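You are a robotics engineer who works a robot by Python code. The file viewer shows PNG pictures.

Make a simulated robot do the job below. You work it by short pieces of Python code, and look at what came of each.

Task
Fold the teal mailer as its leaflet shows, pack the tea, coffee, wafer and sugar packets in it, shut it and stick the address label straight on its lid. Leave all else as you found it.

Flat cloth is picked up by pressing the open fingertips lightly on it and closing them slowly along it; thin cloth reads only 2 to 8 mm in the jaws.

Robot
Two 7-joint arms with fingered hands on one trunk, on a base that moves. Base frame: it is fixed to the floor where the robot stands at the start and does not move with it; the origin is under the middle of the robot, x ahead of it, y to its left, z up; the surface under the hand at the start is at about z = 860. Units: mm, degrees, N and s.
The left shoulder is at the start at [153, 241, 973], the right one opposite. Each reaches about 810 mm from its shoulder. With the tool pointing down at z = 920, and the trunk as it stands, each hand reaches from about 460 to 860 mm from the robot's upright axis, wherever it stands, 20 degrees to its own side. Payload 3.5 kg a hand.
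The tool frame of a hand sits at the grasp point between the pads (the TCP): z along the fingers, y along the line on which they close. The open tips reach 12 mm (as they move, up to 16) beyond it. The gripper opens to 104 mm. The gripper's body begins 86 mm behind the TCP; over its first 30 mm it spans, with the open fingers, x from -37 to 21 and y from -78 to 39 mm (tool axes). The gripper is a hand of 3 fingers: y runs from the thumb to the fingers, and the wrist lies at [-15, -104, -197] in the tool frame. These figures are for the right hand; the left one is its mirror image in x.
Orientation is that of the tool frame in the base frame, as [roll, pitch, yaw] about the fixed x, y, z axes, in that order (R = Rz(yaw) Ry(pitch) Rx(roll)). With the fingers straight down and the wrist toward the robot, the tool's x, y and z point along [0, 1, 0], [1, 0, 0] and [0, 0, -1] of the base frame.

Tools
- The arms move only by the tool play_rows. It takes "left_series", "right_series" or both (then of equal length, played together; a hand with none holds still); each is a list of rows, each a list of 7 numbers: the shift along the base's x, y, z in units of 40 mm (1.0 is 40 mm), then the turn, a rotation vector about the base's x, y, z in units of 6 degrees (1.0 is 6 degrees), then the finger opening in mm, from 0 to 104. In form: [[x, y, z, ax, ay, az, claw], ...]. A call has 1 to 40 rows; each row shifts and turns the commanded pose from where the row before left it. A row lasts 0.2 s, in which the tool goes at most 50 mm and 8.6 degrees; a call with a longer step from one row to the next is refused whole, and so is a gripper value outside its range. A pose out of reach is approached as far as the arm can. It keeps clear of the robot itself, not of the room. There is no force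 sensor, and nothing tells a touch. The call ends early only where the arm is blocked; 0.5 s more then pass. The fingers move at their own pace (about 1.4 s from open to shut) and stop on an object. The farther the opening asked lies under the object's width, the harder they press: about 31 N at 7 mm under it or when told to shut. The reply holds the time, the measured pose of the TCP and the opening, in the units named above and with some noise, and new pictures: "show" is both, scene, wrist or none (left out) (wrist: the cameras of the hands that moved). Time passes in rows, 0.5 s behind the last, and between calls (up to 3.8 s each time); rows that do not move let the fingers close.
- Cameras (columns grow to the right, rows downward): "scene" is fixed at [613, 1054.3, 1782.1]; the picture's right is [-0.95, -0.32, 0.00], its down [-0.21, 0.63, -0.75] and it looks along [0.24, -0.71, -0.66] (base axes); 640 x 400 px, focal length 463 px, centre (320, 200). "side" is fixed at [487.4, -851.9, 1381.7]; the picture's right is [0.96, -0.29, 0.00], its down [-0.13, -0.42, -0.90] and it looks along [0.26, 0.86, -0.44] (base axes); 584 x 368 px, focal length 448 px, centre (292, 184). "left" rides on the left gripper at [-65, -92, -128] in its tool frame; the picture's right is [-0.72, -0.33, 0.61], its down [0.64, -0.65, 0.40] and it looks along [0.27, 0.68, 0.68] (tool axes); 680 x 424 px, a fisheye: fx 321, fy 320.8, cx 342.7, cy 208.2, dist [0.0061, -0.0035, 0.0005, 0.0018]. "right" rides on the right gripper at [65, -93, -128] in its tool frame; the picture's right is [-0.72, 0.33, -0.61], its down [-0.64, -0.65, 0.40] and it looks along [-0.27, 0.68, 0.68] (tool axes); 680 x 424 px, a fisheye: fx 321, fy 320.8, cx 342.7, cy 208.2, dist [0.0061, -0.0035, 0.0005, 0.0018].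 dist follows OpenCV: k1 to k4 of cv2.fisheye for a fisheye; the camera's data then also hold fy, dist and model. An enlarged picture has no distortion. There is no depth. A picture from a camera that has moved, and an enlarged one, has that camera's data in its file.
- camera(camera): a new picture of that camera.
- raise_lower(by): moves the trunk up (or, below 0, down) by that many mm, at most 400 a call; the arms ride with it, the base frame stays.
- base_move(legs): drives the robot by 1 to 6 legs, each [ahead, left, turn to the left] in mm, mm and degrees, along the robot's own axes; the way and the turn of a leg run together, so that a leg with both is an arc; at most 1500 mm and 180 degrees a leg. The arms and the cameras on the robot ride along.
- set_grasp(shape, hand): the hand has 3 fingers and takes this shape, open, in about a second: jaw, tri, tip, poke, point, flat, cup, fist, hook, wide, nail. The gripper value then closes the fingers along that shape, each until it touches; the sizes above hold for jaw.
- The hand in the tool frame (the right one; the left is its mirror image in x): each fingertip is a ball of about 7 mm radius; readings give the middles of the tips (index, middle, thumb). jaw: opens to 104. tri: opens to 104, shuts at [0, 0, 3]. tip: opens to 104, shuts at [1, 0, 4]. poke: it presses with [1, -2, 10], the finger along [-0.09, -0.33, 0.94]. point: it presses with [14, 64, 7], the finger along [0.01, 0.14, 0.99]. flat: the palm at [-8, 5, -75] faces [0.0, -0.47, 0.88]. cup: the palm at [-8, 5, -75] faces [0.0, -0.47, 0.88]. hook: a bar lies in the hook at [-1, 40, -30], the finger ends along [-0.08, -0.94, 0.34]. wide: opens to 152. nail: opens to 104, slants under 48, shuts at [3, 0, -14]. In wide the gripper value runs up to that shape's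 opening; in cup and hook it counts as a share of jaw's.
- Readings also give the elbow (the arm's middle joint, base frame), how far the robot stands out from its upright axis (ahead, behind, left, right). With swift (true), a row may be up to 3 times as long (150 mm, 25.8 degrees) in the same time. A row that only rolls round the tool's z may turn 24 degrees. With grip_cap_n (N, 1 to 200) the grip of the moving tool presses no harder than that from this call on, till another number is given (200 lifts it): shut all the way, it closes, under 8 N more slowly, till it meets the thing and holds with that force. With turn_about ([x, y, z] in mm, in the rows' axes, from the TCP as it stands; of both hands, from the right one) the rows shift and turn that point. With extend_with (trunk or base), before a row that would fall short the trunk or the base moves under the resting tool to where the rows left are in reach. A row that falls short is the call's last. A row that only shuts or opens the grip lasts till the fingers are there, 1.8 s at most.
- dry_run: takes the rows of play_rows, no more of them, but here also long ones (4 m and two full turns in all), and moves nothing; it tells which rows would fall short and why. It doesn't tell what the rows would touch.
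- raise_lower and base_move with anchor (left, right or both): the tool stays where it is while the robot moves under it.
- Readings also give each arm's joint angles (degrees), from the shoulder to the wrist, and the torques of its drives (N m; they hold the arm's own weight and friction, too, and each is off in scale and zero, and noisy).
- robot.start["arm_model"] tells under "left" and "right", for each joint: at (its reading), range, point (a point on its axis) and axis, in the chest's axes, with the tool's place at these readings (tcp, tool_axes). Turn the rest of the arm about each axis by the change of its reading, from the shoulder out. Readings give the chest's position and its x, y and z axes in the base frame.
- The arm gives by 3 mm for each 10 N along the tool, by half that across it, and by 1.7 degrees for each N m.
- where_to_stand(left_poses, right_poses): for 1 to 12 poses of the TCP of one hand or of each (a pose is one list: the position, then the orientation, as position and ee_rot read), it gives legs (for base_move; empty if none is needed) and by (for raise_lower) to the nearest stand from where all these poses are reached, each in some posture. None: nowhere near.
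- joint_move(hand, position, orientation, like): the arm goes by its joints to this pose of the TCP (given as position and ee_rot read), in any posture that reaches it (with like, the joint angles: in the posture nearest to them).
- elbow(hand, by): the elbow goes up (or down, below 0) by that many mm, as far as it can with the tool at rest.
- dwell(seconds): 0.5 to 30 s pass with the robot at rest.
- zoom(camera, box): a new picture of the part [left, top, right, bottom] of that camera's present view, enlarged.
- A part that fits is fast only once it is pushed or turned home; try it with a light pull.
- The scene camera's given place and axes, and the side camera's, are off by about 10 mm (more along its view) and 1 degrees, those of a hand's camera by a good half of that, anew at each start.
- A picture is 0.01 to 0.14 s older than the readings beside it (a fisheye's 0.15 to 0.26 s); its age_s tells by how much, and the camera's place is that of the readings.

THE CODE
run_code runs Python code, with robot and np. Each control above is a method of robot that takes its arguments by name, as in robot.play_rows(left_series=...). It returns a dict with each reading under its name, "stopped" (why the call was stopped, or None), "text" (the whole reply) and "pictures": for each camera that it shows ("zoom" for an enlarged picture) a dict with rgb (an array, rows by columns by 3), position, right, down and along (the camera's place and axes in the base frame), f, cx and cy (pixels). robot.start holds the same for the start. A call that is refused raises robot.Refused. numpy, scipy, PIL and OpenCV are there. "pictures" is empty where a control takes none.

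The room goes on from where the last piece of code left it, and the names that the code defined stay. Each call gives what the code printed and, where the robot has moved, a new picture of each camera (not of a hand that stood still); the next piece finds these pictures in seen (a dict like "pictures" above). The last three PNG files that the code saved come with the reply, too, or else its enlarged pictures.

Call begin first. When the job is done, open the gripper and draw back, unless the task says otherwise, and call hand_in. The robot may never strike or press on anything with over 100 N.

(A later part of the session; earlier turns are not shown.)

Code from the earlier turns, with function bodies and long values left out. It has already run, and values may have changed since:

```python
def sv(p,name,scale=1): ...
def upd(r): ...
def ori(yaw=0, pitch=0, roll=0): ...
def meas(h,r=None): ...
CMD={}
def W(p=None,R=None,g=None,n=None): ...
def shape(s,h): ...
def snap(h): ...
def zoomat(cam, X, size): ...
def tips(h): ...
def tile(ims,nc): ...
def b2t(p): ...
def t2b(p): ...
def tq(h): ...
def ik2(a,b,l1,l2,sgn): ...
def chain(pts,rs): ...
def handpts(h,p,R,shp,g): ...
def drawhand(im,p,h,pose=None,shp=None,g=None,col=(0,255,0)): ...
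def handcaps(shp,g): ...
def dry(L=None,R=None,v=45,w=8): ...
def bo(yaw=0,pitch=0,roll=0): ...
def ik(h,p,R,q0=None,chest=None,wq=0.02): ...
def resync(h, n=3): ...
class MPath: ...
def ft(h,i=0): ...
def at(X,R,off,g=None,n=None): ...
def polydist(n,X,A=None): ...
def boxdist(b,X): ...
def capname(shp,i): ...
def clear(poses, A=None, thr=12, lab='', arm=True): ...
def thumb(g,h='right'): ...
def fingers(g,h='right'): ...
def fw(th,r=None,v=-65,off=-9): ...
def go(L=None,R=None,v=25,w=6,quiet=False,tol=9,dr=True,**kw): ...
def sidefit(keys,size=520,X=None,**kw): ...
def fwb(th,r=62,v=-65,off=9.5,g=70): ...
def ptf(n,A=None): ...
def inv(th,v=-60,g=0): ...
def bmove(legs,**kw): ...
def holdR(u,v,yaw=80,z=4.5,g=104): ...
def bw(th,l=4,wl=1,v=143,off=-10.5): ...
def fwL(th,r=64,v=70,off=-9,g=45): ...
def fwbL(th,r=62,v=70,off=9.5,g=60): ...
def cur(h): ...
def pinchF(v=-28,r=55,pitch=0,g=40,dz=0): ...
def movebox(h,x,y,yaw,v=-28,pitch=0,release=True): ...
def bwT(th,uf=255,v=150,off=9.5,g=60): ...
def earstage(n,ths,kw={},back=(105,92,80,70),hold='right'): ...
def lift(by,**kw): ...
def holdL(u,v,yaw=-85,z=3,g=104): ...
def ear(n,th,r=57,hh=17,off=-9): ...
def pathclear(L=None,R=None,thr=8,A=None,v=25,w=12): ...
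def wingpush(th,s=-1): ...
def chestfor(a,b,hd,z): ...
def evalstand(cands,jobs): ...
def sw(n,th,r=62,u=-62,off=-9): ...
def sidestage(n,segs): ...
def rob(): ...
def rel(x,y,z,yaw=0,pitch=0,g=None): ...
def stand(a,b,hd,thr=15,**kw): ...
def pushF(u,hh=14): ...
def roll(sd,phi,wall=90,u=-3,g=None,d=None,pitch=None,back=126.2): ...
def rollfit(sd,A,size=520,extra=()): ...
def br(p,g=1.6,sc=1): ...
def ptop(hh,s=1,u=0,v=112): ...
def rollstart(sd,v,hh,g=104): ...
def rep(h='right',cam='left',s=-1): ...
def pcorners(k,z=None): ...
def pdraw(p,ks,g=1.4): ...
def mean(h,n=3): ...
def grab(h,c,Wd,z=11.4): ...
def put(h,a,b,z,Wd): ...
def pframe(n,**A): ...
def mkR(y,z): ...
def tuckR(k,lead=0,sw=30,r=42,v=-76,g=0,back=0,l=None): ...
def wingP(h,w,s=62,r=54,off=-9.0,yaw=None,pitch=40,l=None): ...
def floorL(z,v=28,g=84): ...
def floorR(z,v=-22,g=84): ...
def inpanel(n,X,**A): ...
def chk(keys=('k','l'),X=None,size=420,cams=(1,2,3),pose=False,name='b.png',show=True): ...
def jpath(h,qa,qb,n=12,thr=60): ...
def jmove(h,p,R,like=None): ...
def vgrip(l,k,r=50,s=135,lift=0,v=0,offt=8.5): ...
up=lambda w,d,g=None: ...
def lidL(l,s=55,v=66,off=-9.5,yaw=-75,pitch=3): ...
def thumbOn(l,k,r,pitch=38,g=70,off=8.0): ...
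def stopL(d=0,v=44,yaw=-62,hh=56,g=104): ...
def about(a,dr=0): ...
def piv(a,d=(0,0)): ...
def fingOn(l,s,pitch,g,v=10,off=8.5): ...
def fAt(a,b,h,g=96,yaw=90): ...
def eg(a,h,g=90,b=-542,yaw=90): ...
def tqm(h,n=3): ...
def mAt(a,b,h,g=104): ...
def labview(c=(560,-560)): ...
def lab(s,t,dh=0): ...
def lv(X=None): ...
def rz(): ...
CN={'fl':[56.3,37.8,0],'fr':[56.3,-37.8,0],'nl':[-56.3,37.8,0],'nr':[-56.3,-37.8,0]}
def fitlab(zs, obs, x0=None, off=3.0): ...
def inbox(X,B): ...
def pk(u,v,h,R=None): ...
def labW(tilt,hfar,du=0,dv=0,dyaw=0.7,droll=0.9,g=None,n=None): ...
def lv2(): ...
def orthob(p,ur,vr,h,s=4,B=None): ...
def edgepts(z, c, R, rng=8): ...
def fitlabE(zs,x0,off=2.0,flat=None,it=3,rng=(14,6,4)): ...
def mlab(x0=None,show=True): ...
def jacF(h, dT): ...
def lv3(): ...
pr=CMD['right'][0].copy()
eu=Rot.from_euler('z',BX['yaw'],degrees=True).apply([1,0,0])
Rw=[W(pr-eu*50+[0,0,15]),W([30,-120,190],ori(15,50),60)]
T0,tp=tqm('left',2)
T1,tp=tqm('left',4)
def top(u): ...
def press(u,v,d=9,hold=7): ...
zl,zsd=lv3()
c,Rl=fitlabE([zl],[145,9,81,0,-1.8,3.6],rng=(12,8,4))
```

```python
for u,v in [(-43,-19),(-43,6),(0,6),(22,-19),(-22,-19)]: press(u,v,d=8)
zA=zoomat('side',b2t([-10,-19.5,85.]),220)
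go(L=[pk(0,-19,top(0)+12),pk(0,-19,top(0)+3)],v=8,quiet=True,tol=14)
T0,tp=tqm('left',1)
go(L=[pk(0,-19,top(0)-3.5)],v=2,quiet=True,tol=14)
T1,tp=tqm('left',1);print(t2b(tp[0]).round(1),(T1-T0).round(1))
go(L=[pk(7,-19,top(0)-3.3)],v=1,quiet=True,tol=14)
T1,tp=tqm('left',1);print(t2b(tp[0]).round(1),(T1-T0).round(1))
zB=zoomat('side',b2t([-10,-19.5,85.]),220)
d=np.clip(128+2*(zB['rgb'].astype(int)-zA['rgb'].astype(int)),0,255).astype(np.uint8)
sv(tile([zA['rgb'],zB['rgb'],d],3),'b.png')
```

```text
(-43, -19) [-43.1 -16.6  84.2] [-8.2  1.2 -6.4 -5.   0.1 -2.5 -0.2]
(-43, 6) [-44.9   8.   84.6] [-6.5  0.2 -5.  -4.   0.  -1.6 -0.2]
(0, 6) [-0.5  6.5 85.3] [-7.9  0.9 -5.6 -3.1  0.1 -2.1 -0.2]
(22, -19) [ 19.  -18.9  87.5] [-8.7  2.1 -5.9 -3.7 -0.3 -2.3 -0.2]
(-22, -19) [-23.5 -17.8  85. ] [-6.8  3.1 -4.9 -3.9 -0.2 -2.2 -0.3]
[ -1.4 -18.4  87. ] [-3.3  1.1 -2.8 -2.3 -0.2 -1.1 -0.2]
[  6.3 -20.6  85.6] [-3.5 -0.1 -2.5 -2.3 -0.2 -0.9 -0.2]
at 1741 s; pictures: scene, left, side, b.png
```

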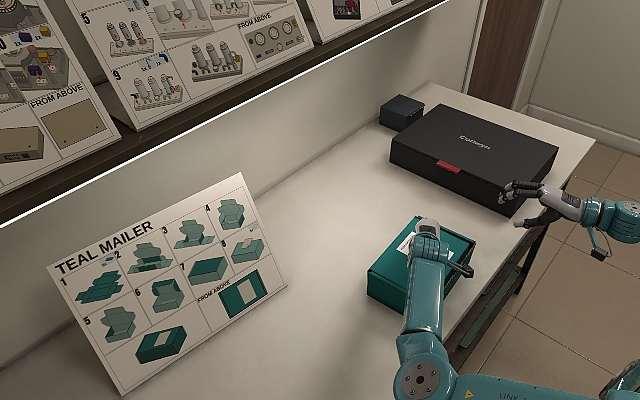

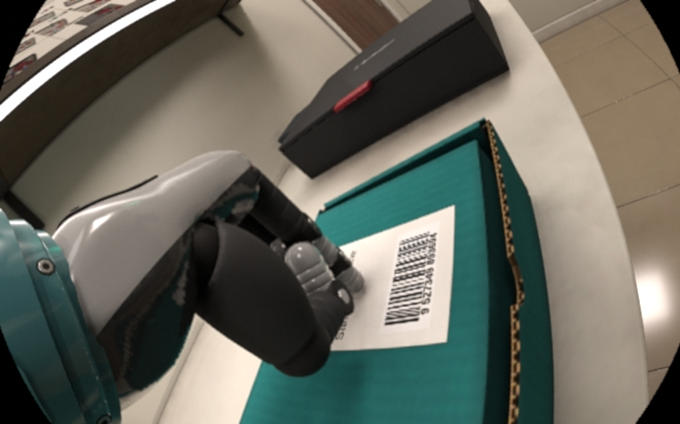

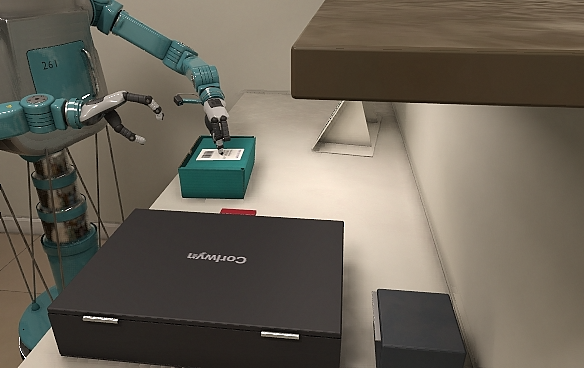

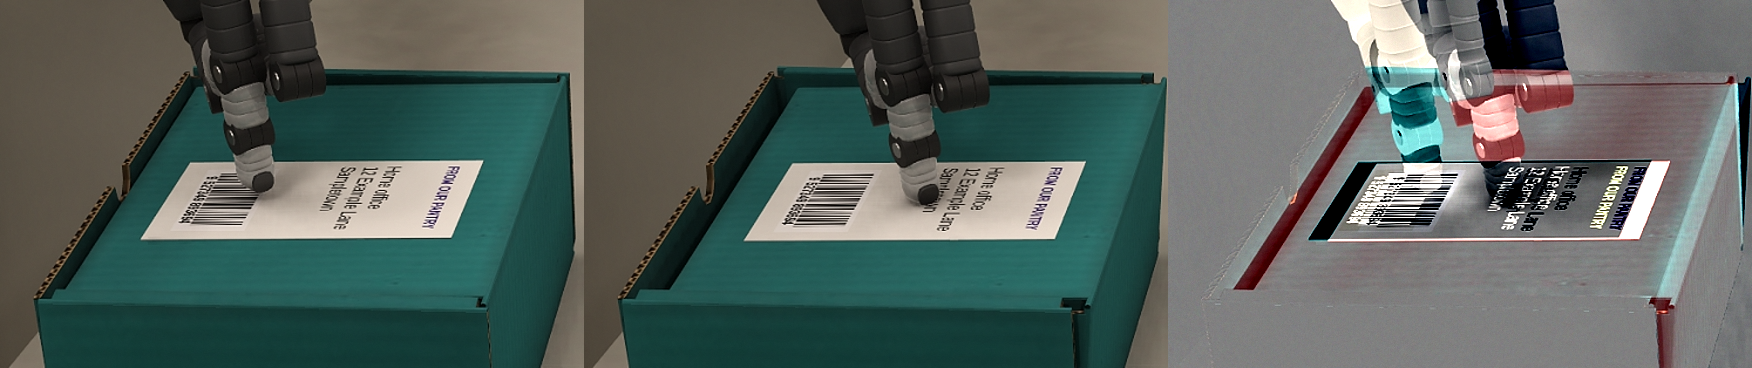

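```python
go(L=[pk(-1,-19,top(0)-3.5)],v=1,quiet=True,tol=14)
T1,tp=tqm('left',1);print(t2b(tp[0]).round(1),(T1-T0).round(1))
zB=zoomat('side',b2t([-10,-19.5,85.]),220)
d=np.clip(128+2*(zB['rgb'].astype(int)-zA['rgb'].astype(int)),0,255).astype(np.uint8)
sv(tile([zA['rgb'],zB['rgb'],d],3),'b.png')
```

```text
[ -0.7 -19.2  85.7] [-4.6  0.7 -3.6 -1.5  0.3 -1.6 -0.2]
at 1743 s; pictures: scene, left, side, b.png
```

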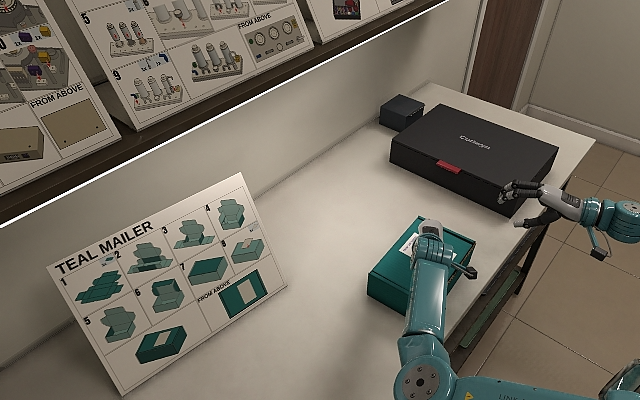

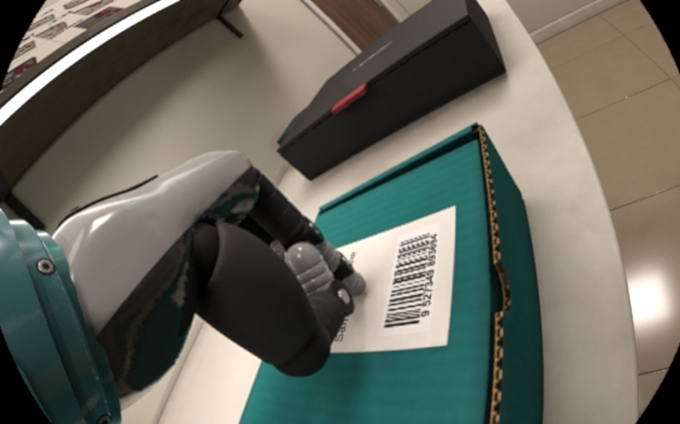

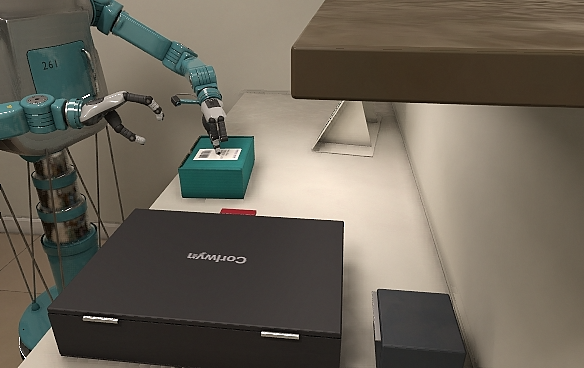

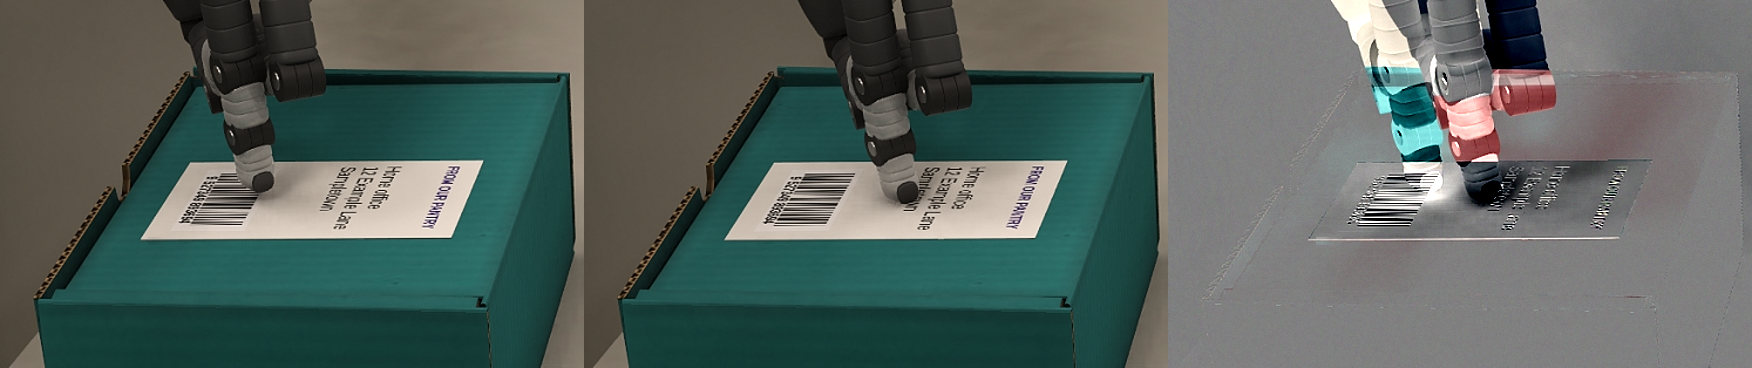

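```python
go(L=[pk(-6.5,-19,top(0)-3)],v=1,quiet=True,tol=14)
T1,tp=tqm('left',1);print(t2b(tp[0]).round(1),(T1-T0).round(1))
zB=zoomat('side',b2t([-10,-19.5,85.]),220)
d=np.clip(128+2*(zB['rgb'].astype(int)-zA['rgb'].astype(int)),0,255).astype(np.uint8)
sv(tile([zA['rgb'],zB['rgb'],d],3),'b.png')
```

```text
[ -3.6 -20.4  85.1] [-4.5 -0.7 -3.4 -0.9  0.5 -1.4 -0. ]
at 1746 s; pictures: scene, left, side, b.png
```

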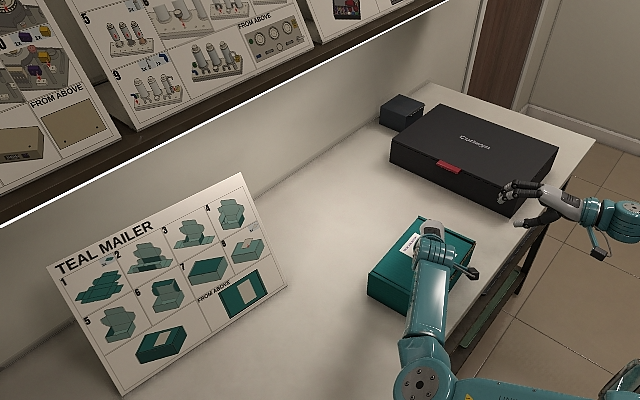

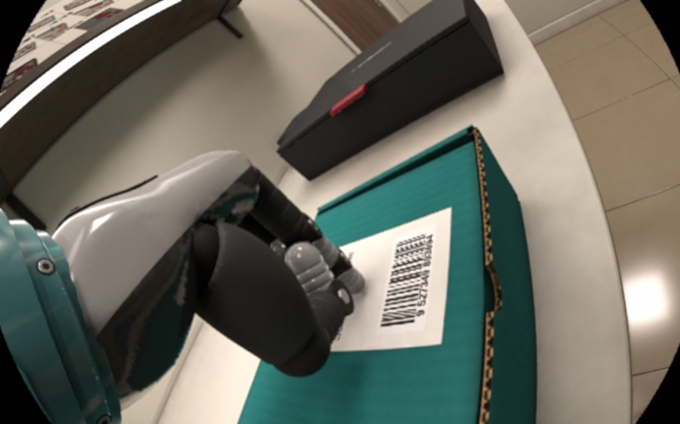

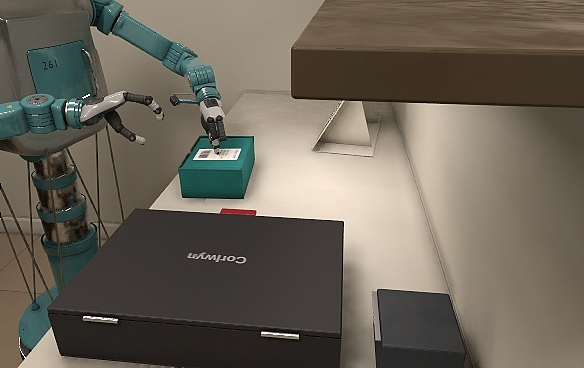

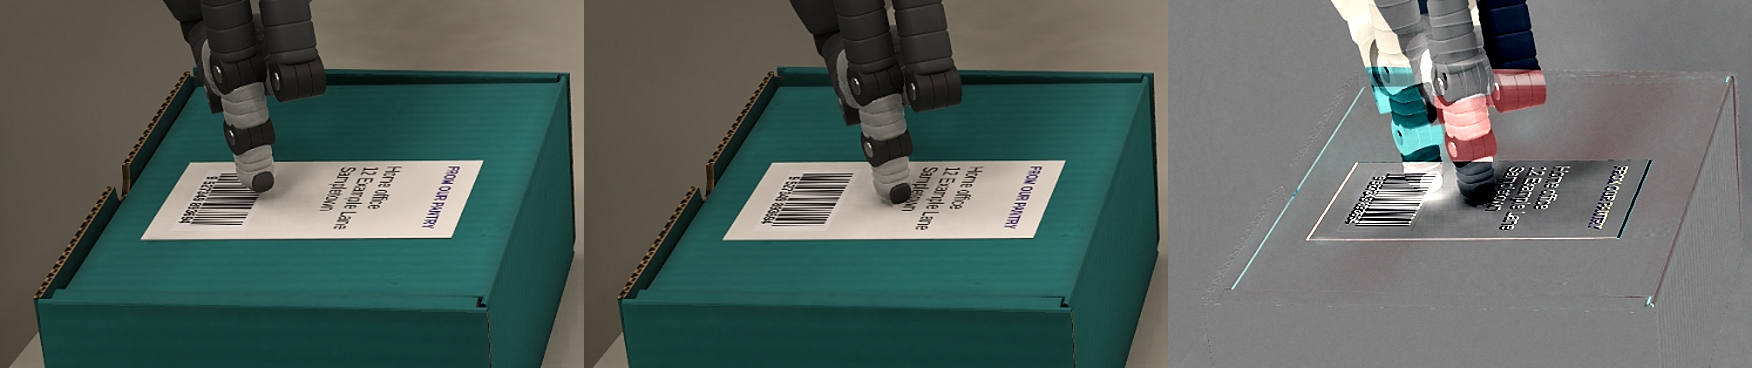

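```python
go(L=[pk(-10,-19,top(-10)-2),pk(-32,-19,top(-32)-2)],v=1.5,quiet=True,tol=14)
T1,tp=tqm('left',1);print(t2b(tp[0]).round(1),(T1-T0).round(1))
zB=zoomat('side',b2t([-10,-19.5,85.]),220)
d=np.clip(128+2*(zB['rgb'].astype(int)-zA['rgb'].astype(int)),0,255).astype(np.uint8)
sv(tile([zA['rgb'],zB['rgb'],d],3),'b.png')
```

```text
[-34.3 -17.2  84.8] [-4.  -0.9 -2.8 -0.4  0.6 -0.9 -0. ]
at 1750 s; pictures: scene, left, side, b.png
```

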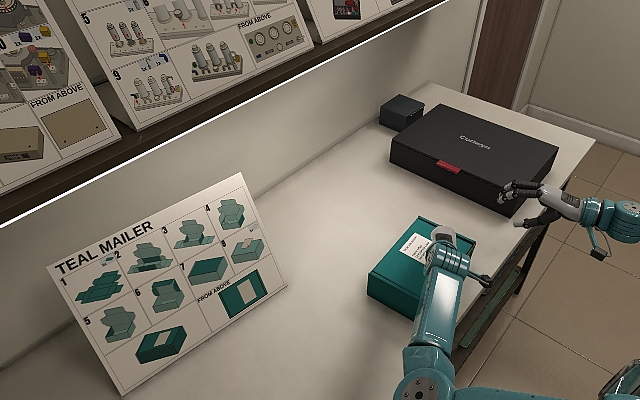

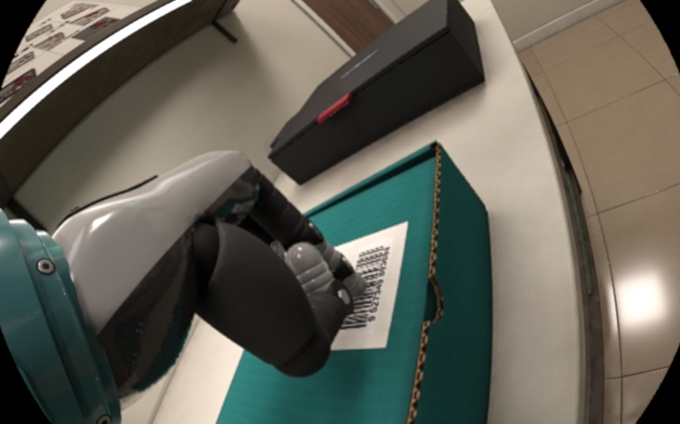

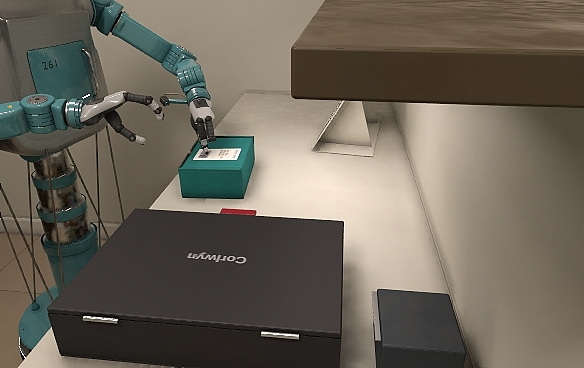

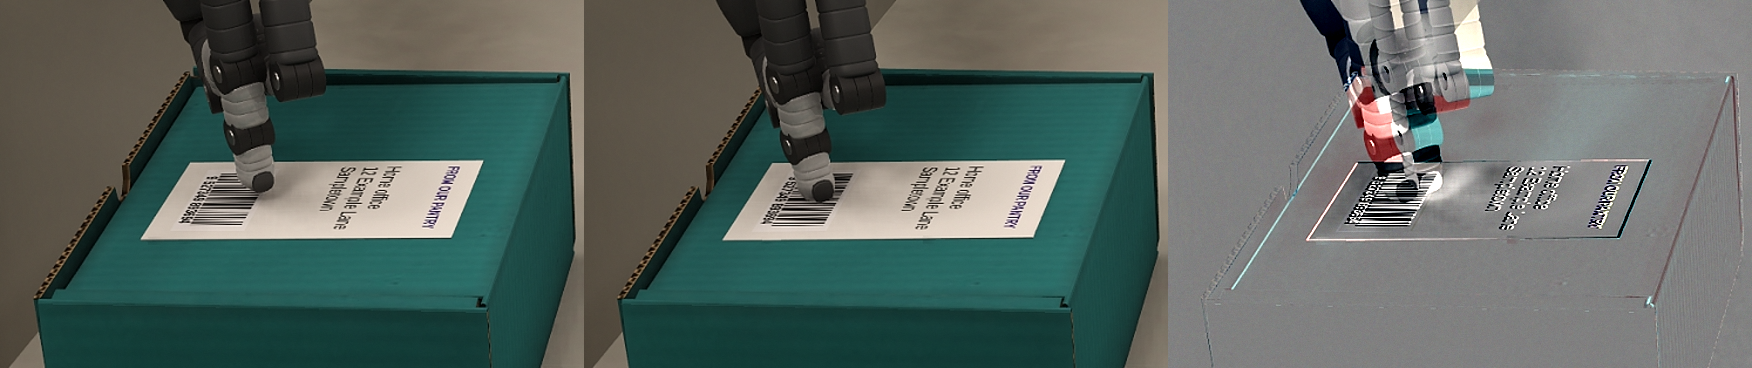

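```python
go(L=[pk(-33,-19,top(-33)+12)],v=3,quiet=True,tol=14)
for v_ in (-47,-33,-19,-5,9):
    go(L=[pk(48,v_,top(48)+12),pk(48,v_,top(48)+3)],v=10,quiet=True,tol=14)
    Ta=tq('left')
    go(L=[pk(48,v_,top(48)-3.5),W(n=2),pk(-46,v_,top(-46)-3.5)],v=4,quiet=True,tol=14)
    print(v_,t2b(tips('left')[0]).round(1),(tq('left')-Ta).round(1))
    go(L=[pk(-47,v_,top(-46)+12)],v=4,quiet=True,tol=14)
    zB=zoomat('side',b2t([-10,-19.5,85.]),220)
    sh=np.abs(zB['rgb'][280:,:].astype(int)-zA['rgb'][280:,:].astype(int)).mean();print('diff',round(sh,1))
    if sh>5: break
d=np.clip(128+2*(zB['rgb'].astype(int)-zA['rgb'].astype(int)),0,255).astype(np.uint8)
sv(tile([zA['rgb'],zB['rgb'],d],3),'b.png')
```

```text
-47 [-43.3 -46.7  84.6] [-7.3  0.8 -3.7 -1.1  0.7 -1.5 -0.1]
diff 1.4
-33 [-42.3 -32.9  84.3] [-8.3  0.8 -3.9 -1.5  0.7 -1.7 -0.1]
diff 1.5
-19 [-42.3 -18.1  84.7] [-7.4 -0.1 -3.3 -0.6  0.5 -1.2  0. ]
diff 1.6
-5 [-44.1  -4.   85. ] [-5.8  0.5 -2.8 -0.3  0.7 -0.9 -0. ]
diff 1.7
9 [-45.3   9.9  84.4] [-7.2  1.1 -3.1 -0.   0.4 -1.3  0. ]
diff 1.8
at 1802 s; pictures: scene, left, side, b.png
```

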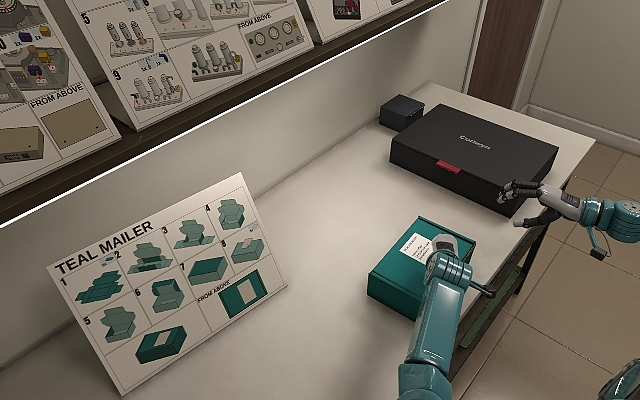

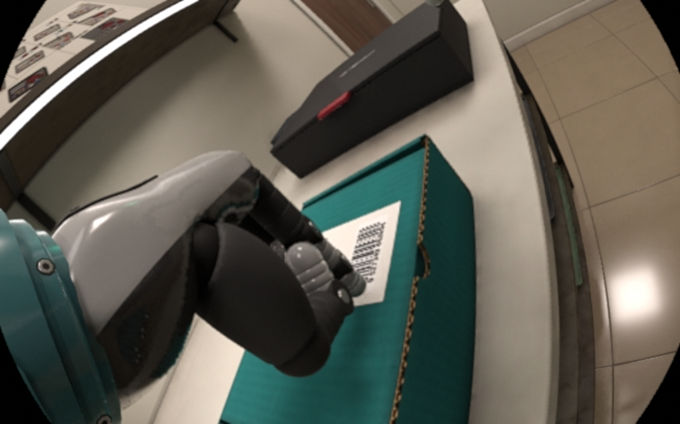

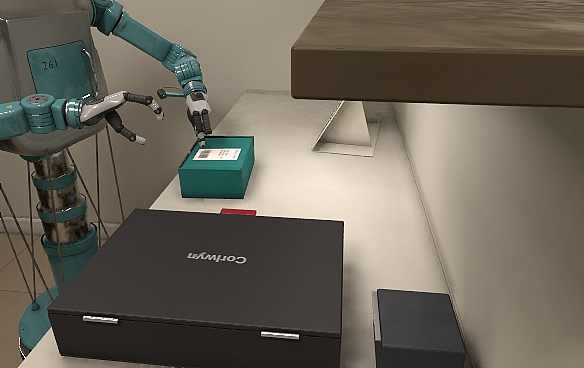

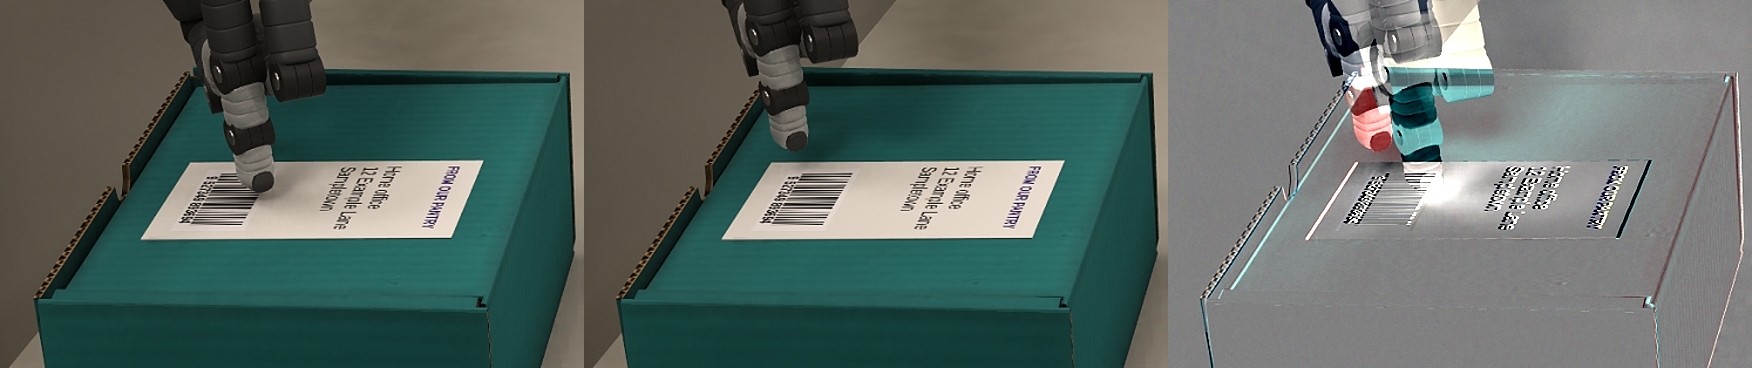

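```python
go(L=[pk(-40,20,170),W([135,130,235],ori(-45,10))],v=12,w=4)
shape('jaw','left')
go(L=[W(g=104,n=3)],R=[W(g=104,n=3)],quiet=True)
zl=zoomat('left',b2t([0,0,80]),300)
c,Rl=fitlabE([zl],[144.5,9,80.5,0,-1.8,3.6],rng=(14,8,4));print({k:t2b(c+Rl.apply(v)).round(1) for k,v in CN.items()})
sv(orthob(zl,(-95,95),(-135,135),[79,83]),'a.png')
sv(zl['rgb'],'b.png')
```

```text
L [132.9 134.8 231.1] ypr [-45.4   8.7  -0.3] gap 0.1 poke | err [-2.1  4.8 -3.9] 1.4deg | q [ 69  40 -56 106  57 -68  24]
R [  29.6 -121.   192.4] ypr [14.7 50.3  0.1] gap 59.4 jaw | err [-0.4 -1.   2.4] 0.4deg | q [ 24  56 -46 127 -28 -29  80]
label [144.7  11.7  82.9   0.7  -1.9   3.7] shifts [-0.1  0.2] [96] med 0.01
{'fl': array([56. , 19.7, 85.2]), 'fr': array([ 55.6, -55.9,  84.4]), 'nl': array([-56.5,  20.4,  81.4]), 'nr': array([-57. , -55.2,  80.6])}
at 1814 s; pictures: scene, right, left, side, a.png, b.png
```

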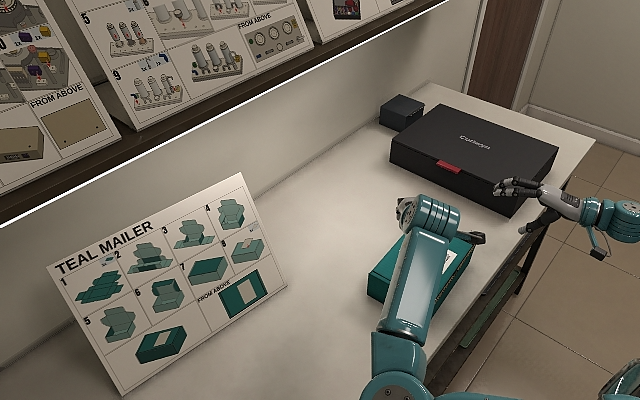

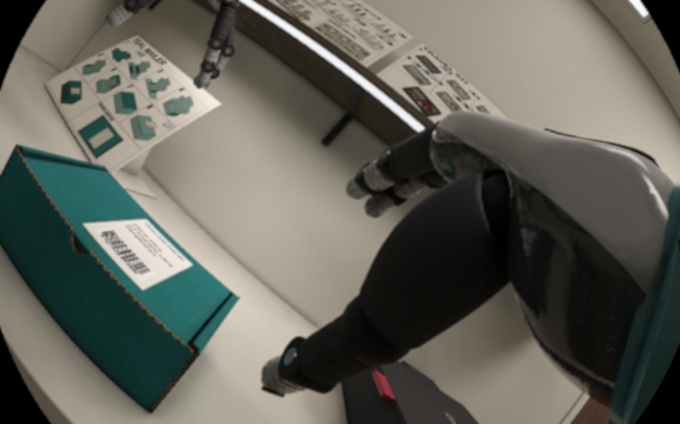

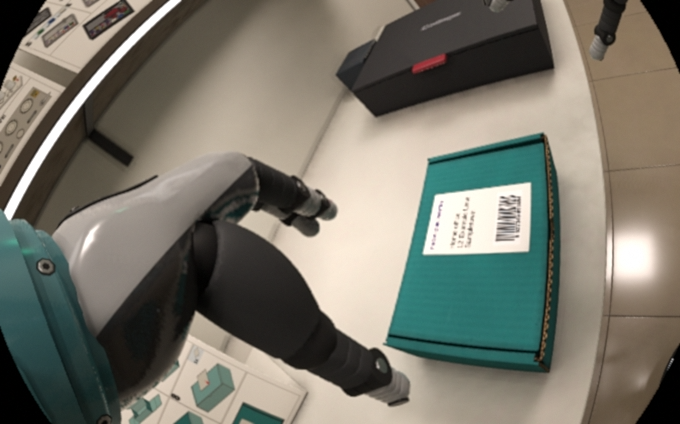

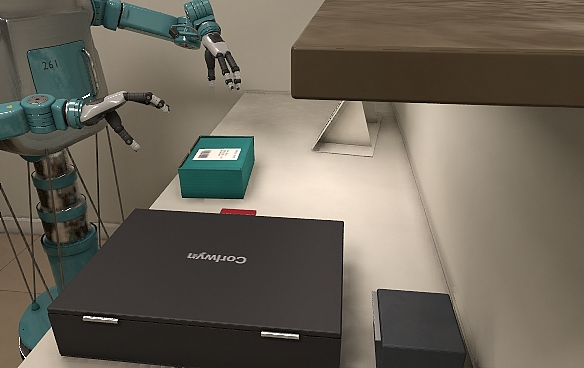

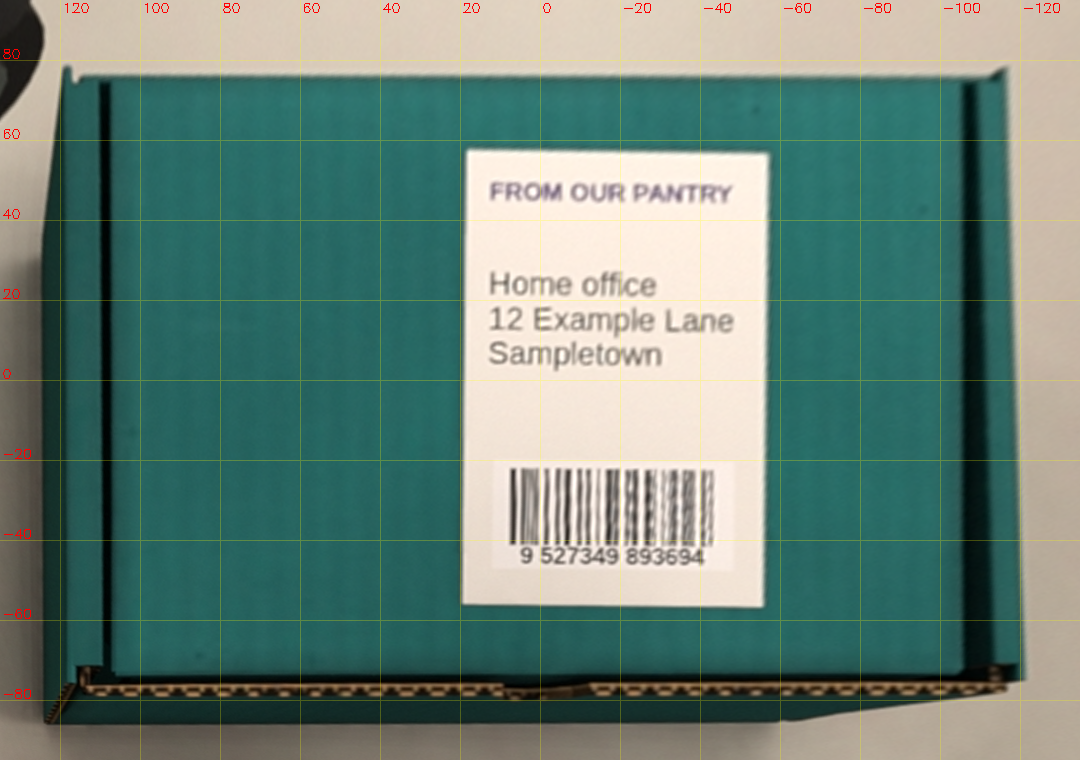

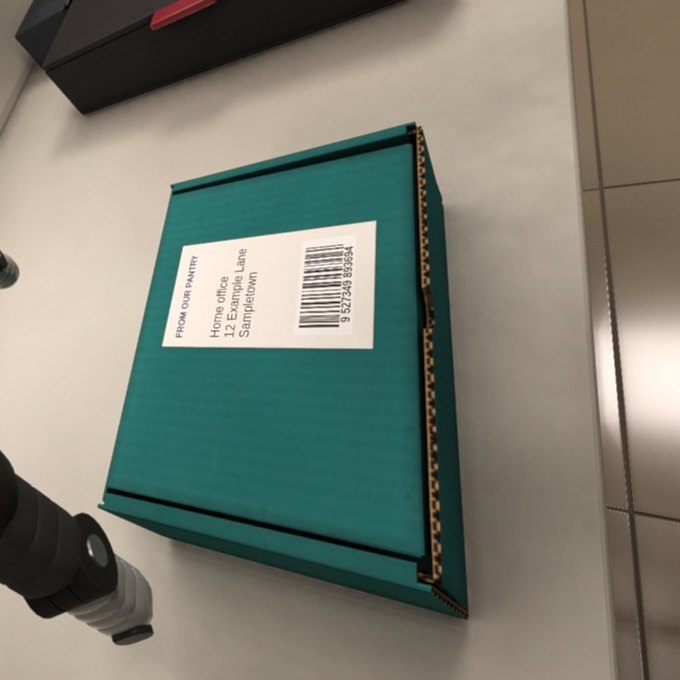

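```python
go(L=[W([110,210,280],ori(-30,20))],R=[W([60,-170,260],ori(0,40))],v=14,w=4)
stand(-620,135,-12)
upd(robot.dwell(seconds=8))
s1=snap('scene');s0=robot.start['pictures']['scene']
d=np.clip(128+2*(s1['rgb'].astype(int)-s0['rgb'].astype(int)),0,255).astype(np.uint8)
z1=zoomat('scene',b2t([0,0,50]),400);z2=zoomat('side',b2t([0,0,50]),300)
sv(tile([s0['rgb'],s1['rgb'],d,z1['rgb'],z2['rgb']],2),'b.png')
fit([z1,z2],keys=('l','b','f'),pose=True)
```

```text
L [104.9 212.5 274.4] ypr [-30.2  18.6  -0.1] gap 103.9 jaw | err [-5.1  2.5 -5.6] 1.4deg | q [ 64  57 -50 128  46 -70  46]
R [  60.1 -170.   262.2] ypr [ 0.1 39.9  0.1] gap 94.7 jaw | err [ 0.1 -0.   2.2] 0.2deg | q [ 49  58 -52 131   6 -57  65]
base None [-621.4  131.4] -11.5 chest [-593.7  126.2  414.1]
fit {'x': 143.7, 'y': 29.5, 'yaw': 4.0, 'l': 86.3, 'b': 93.6, 'f': 89.1} med 0.60 [255, 232]
at 1830 s; pictures: scene, right, left, side, b.png
```

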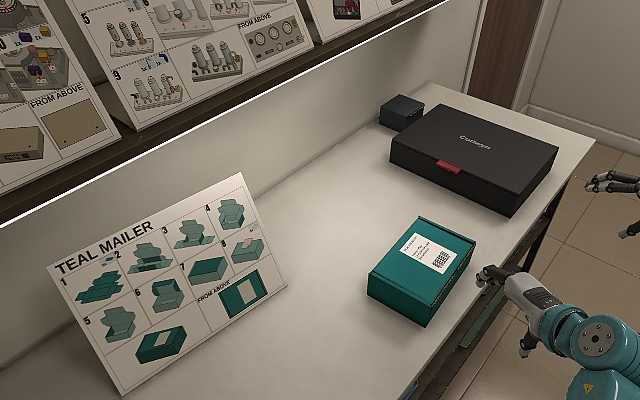

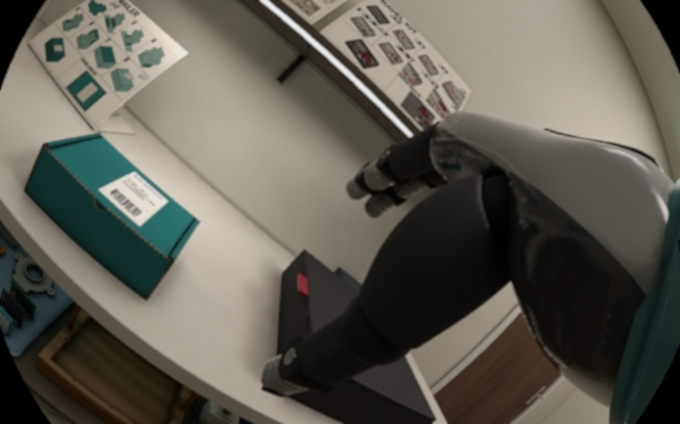

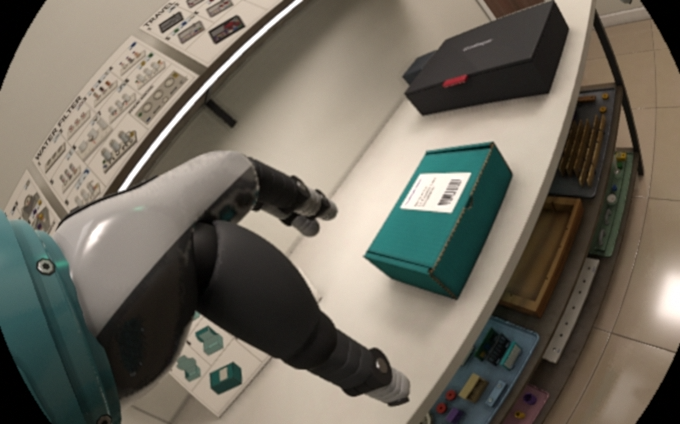

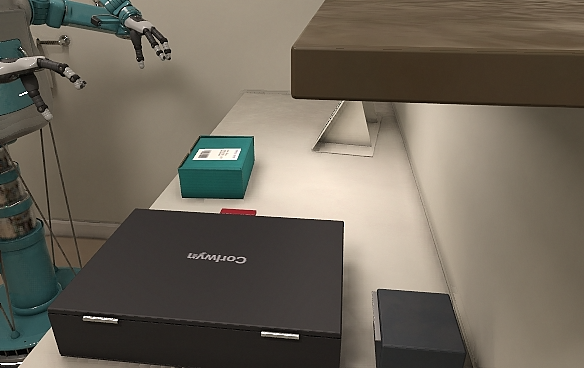

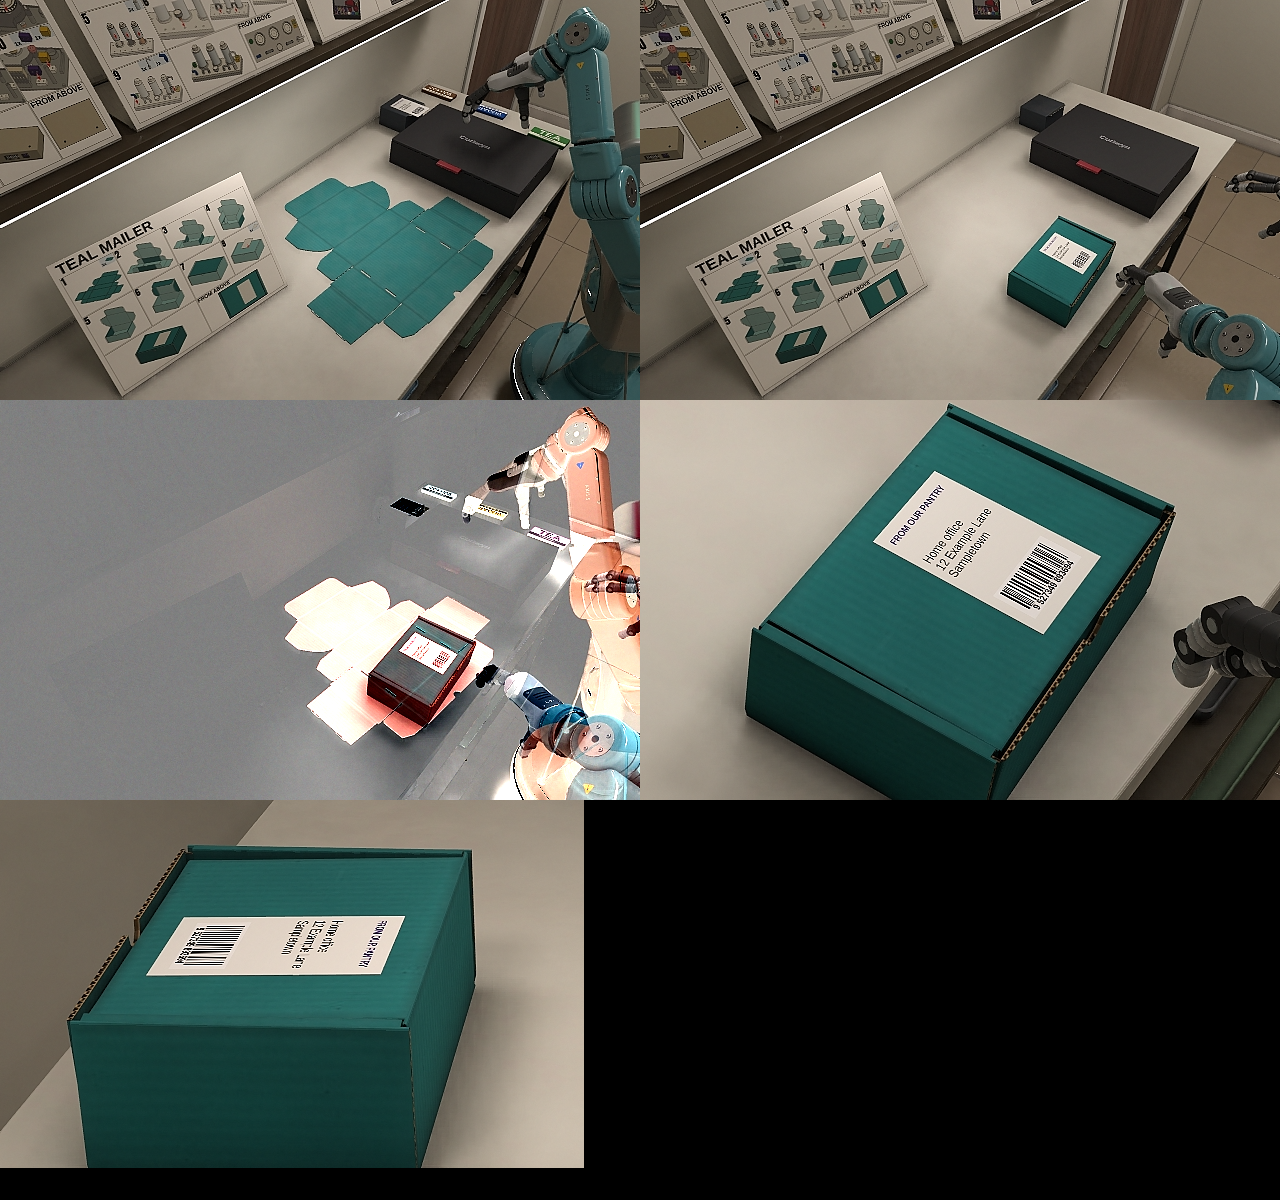

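Request:
hand_in()

```text
Handed in.
```

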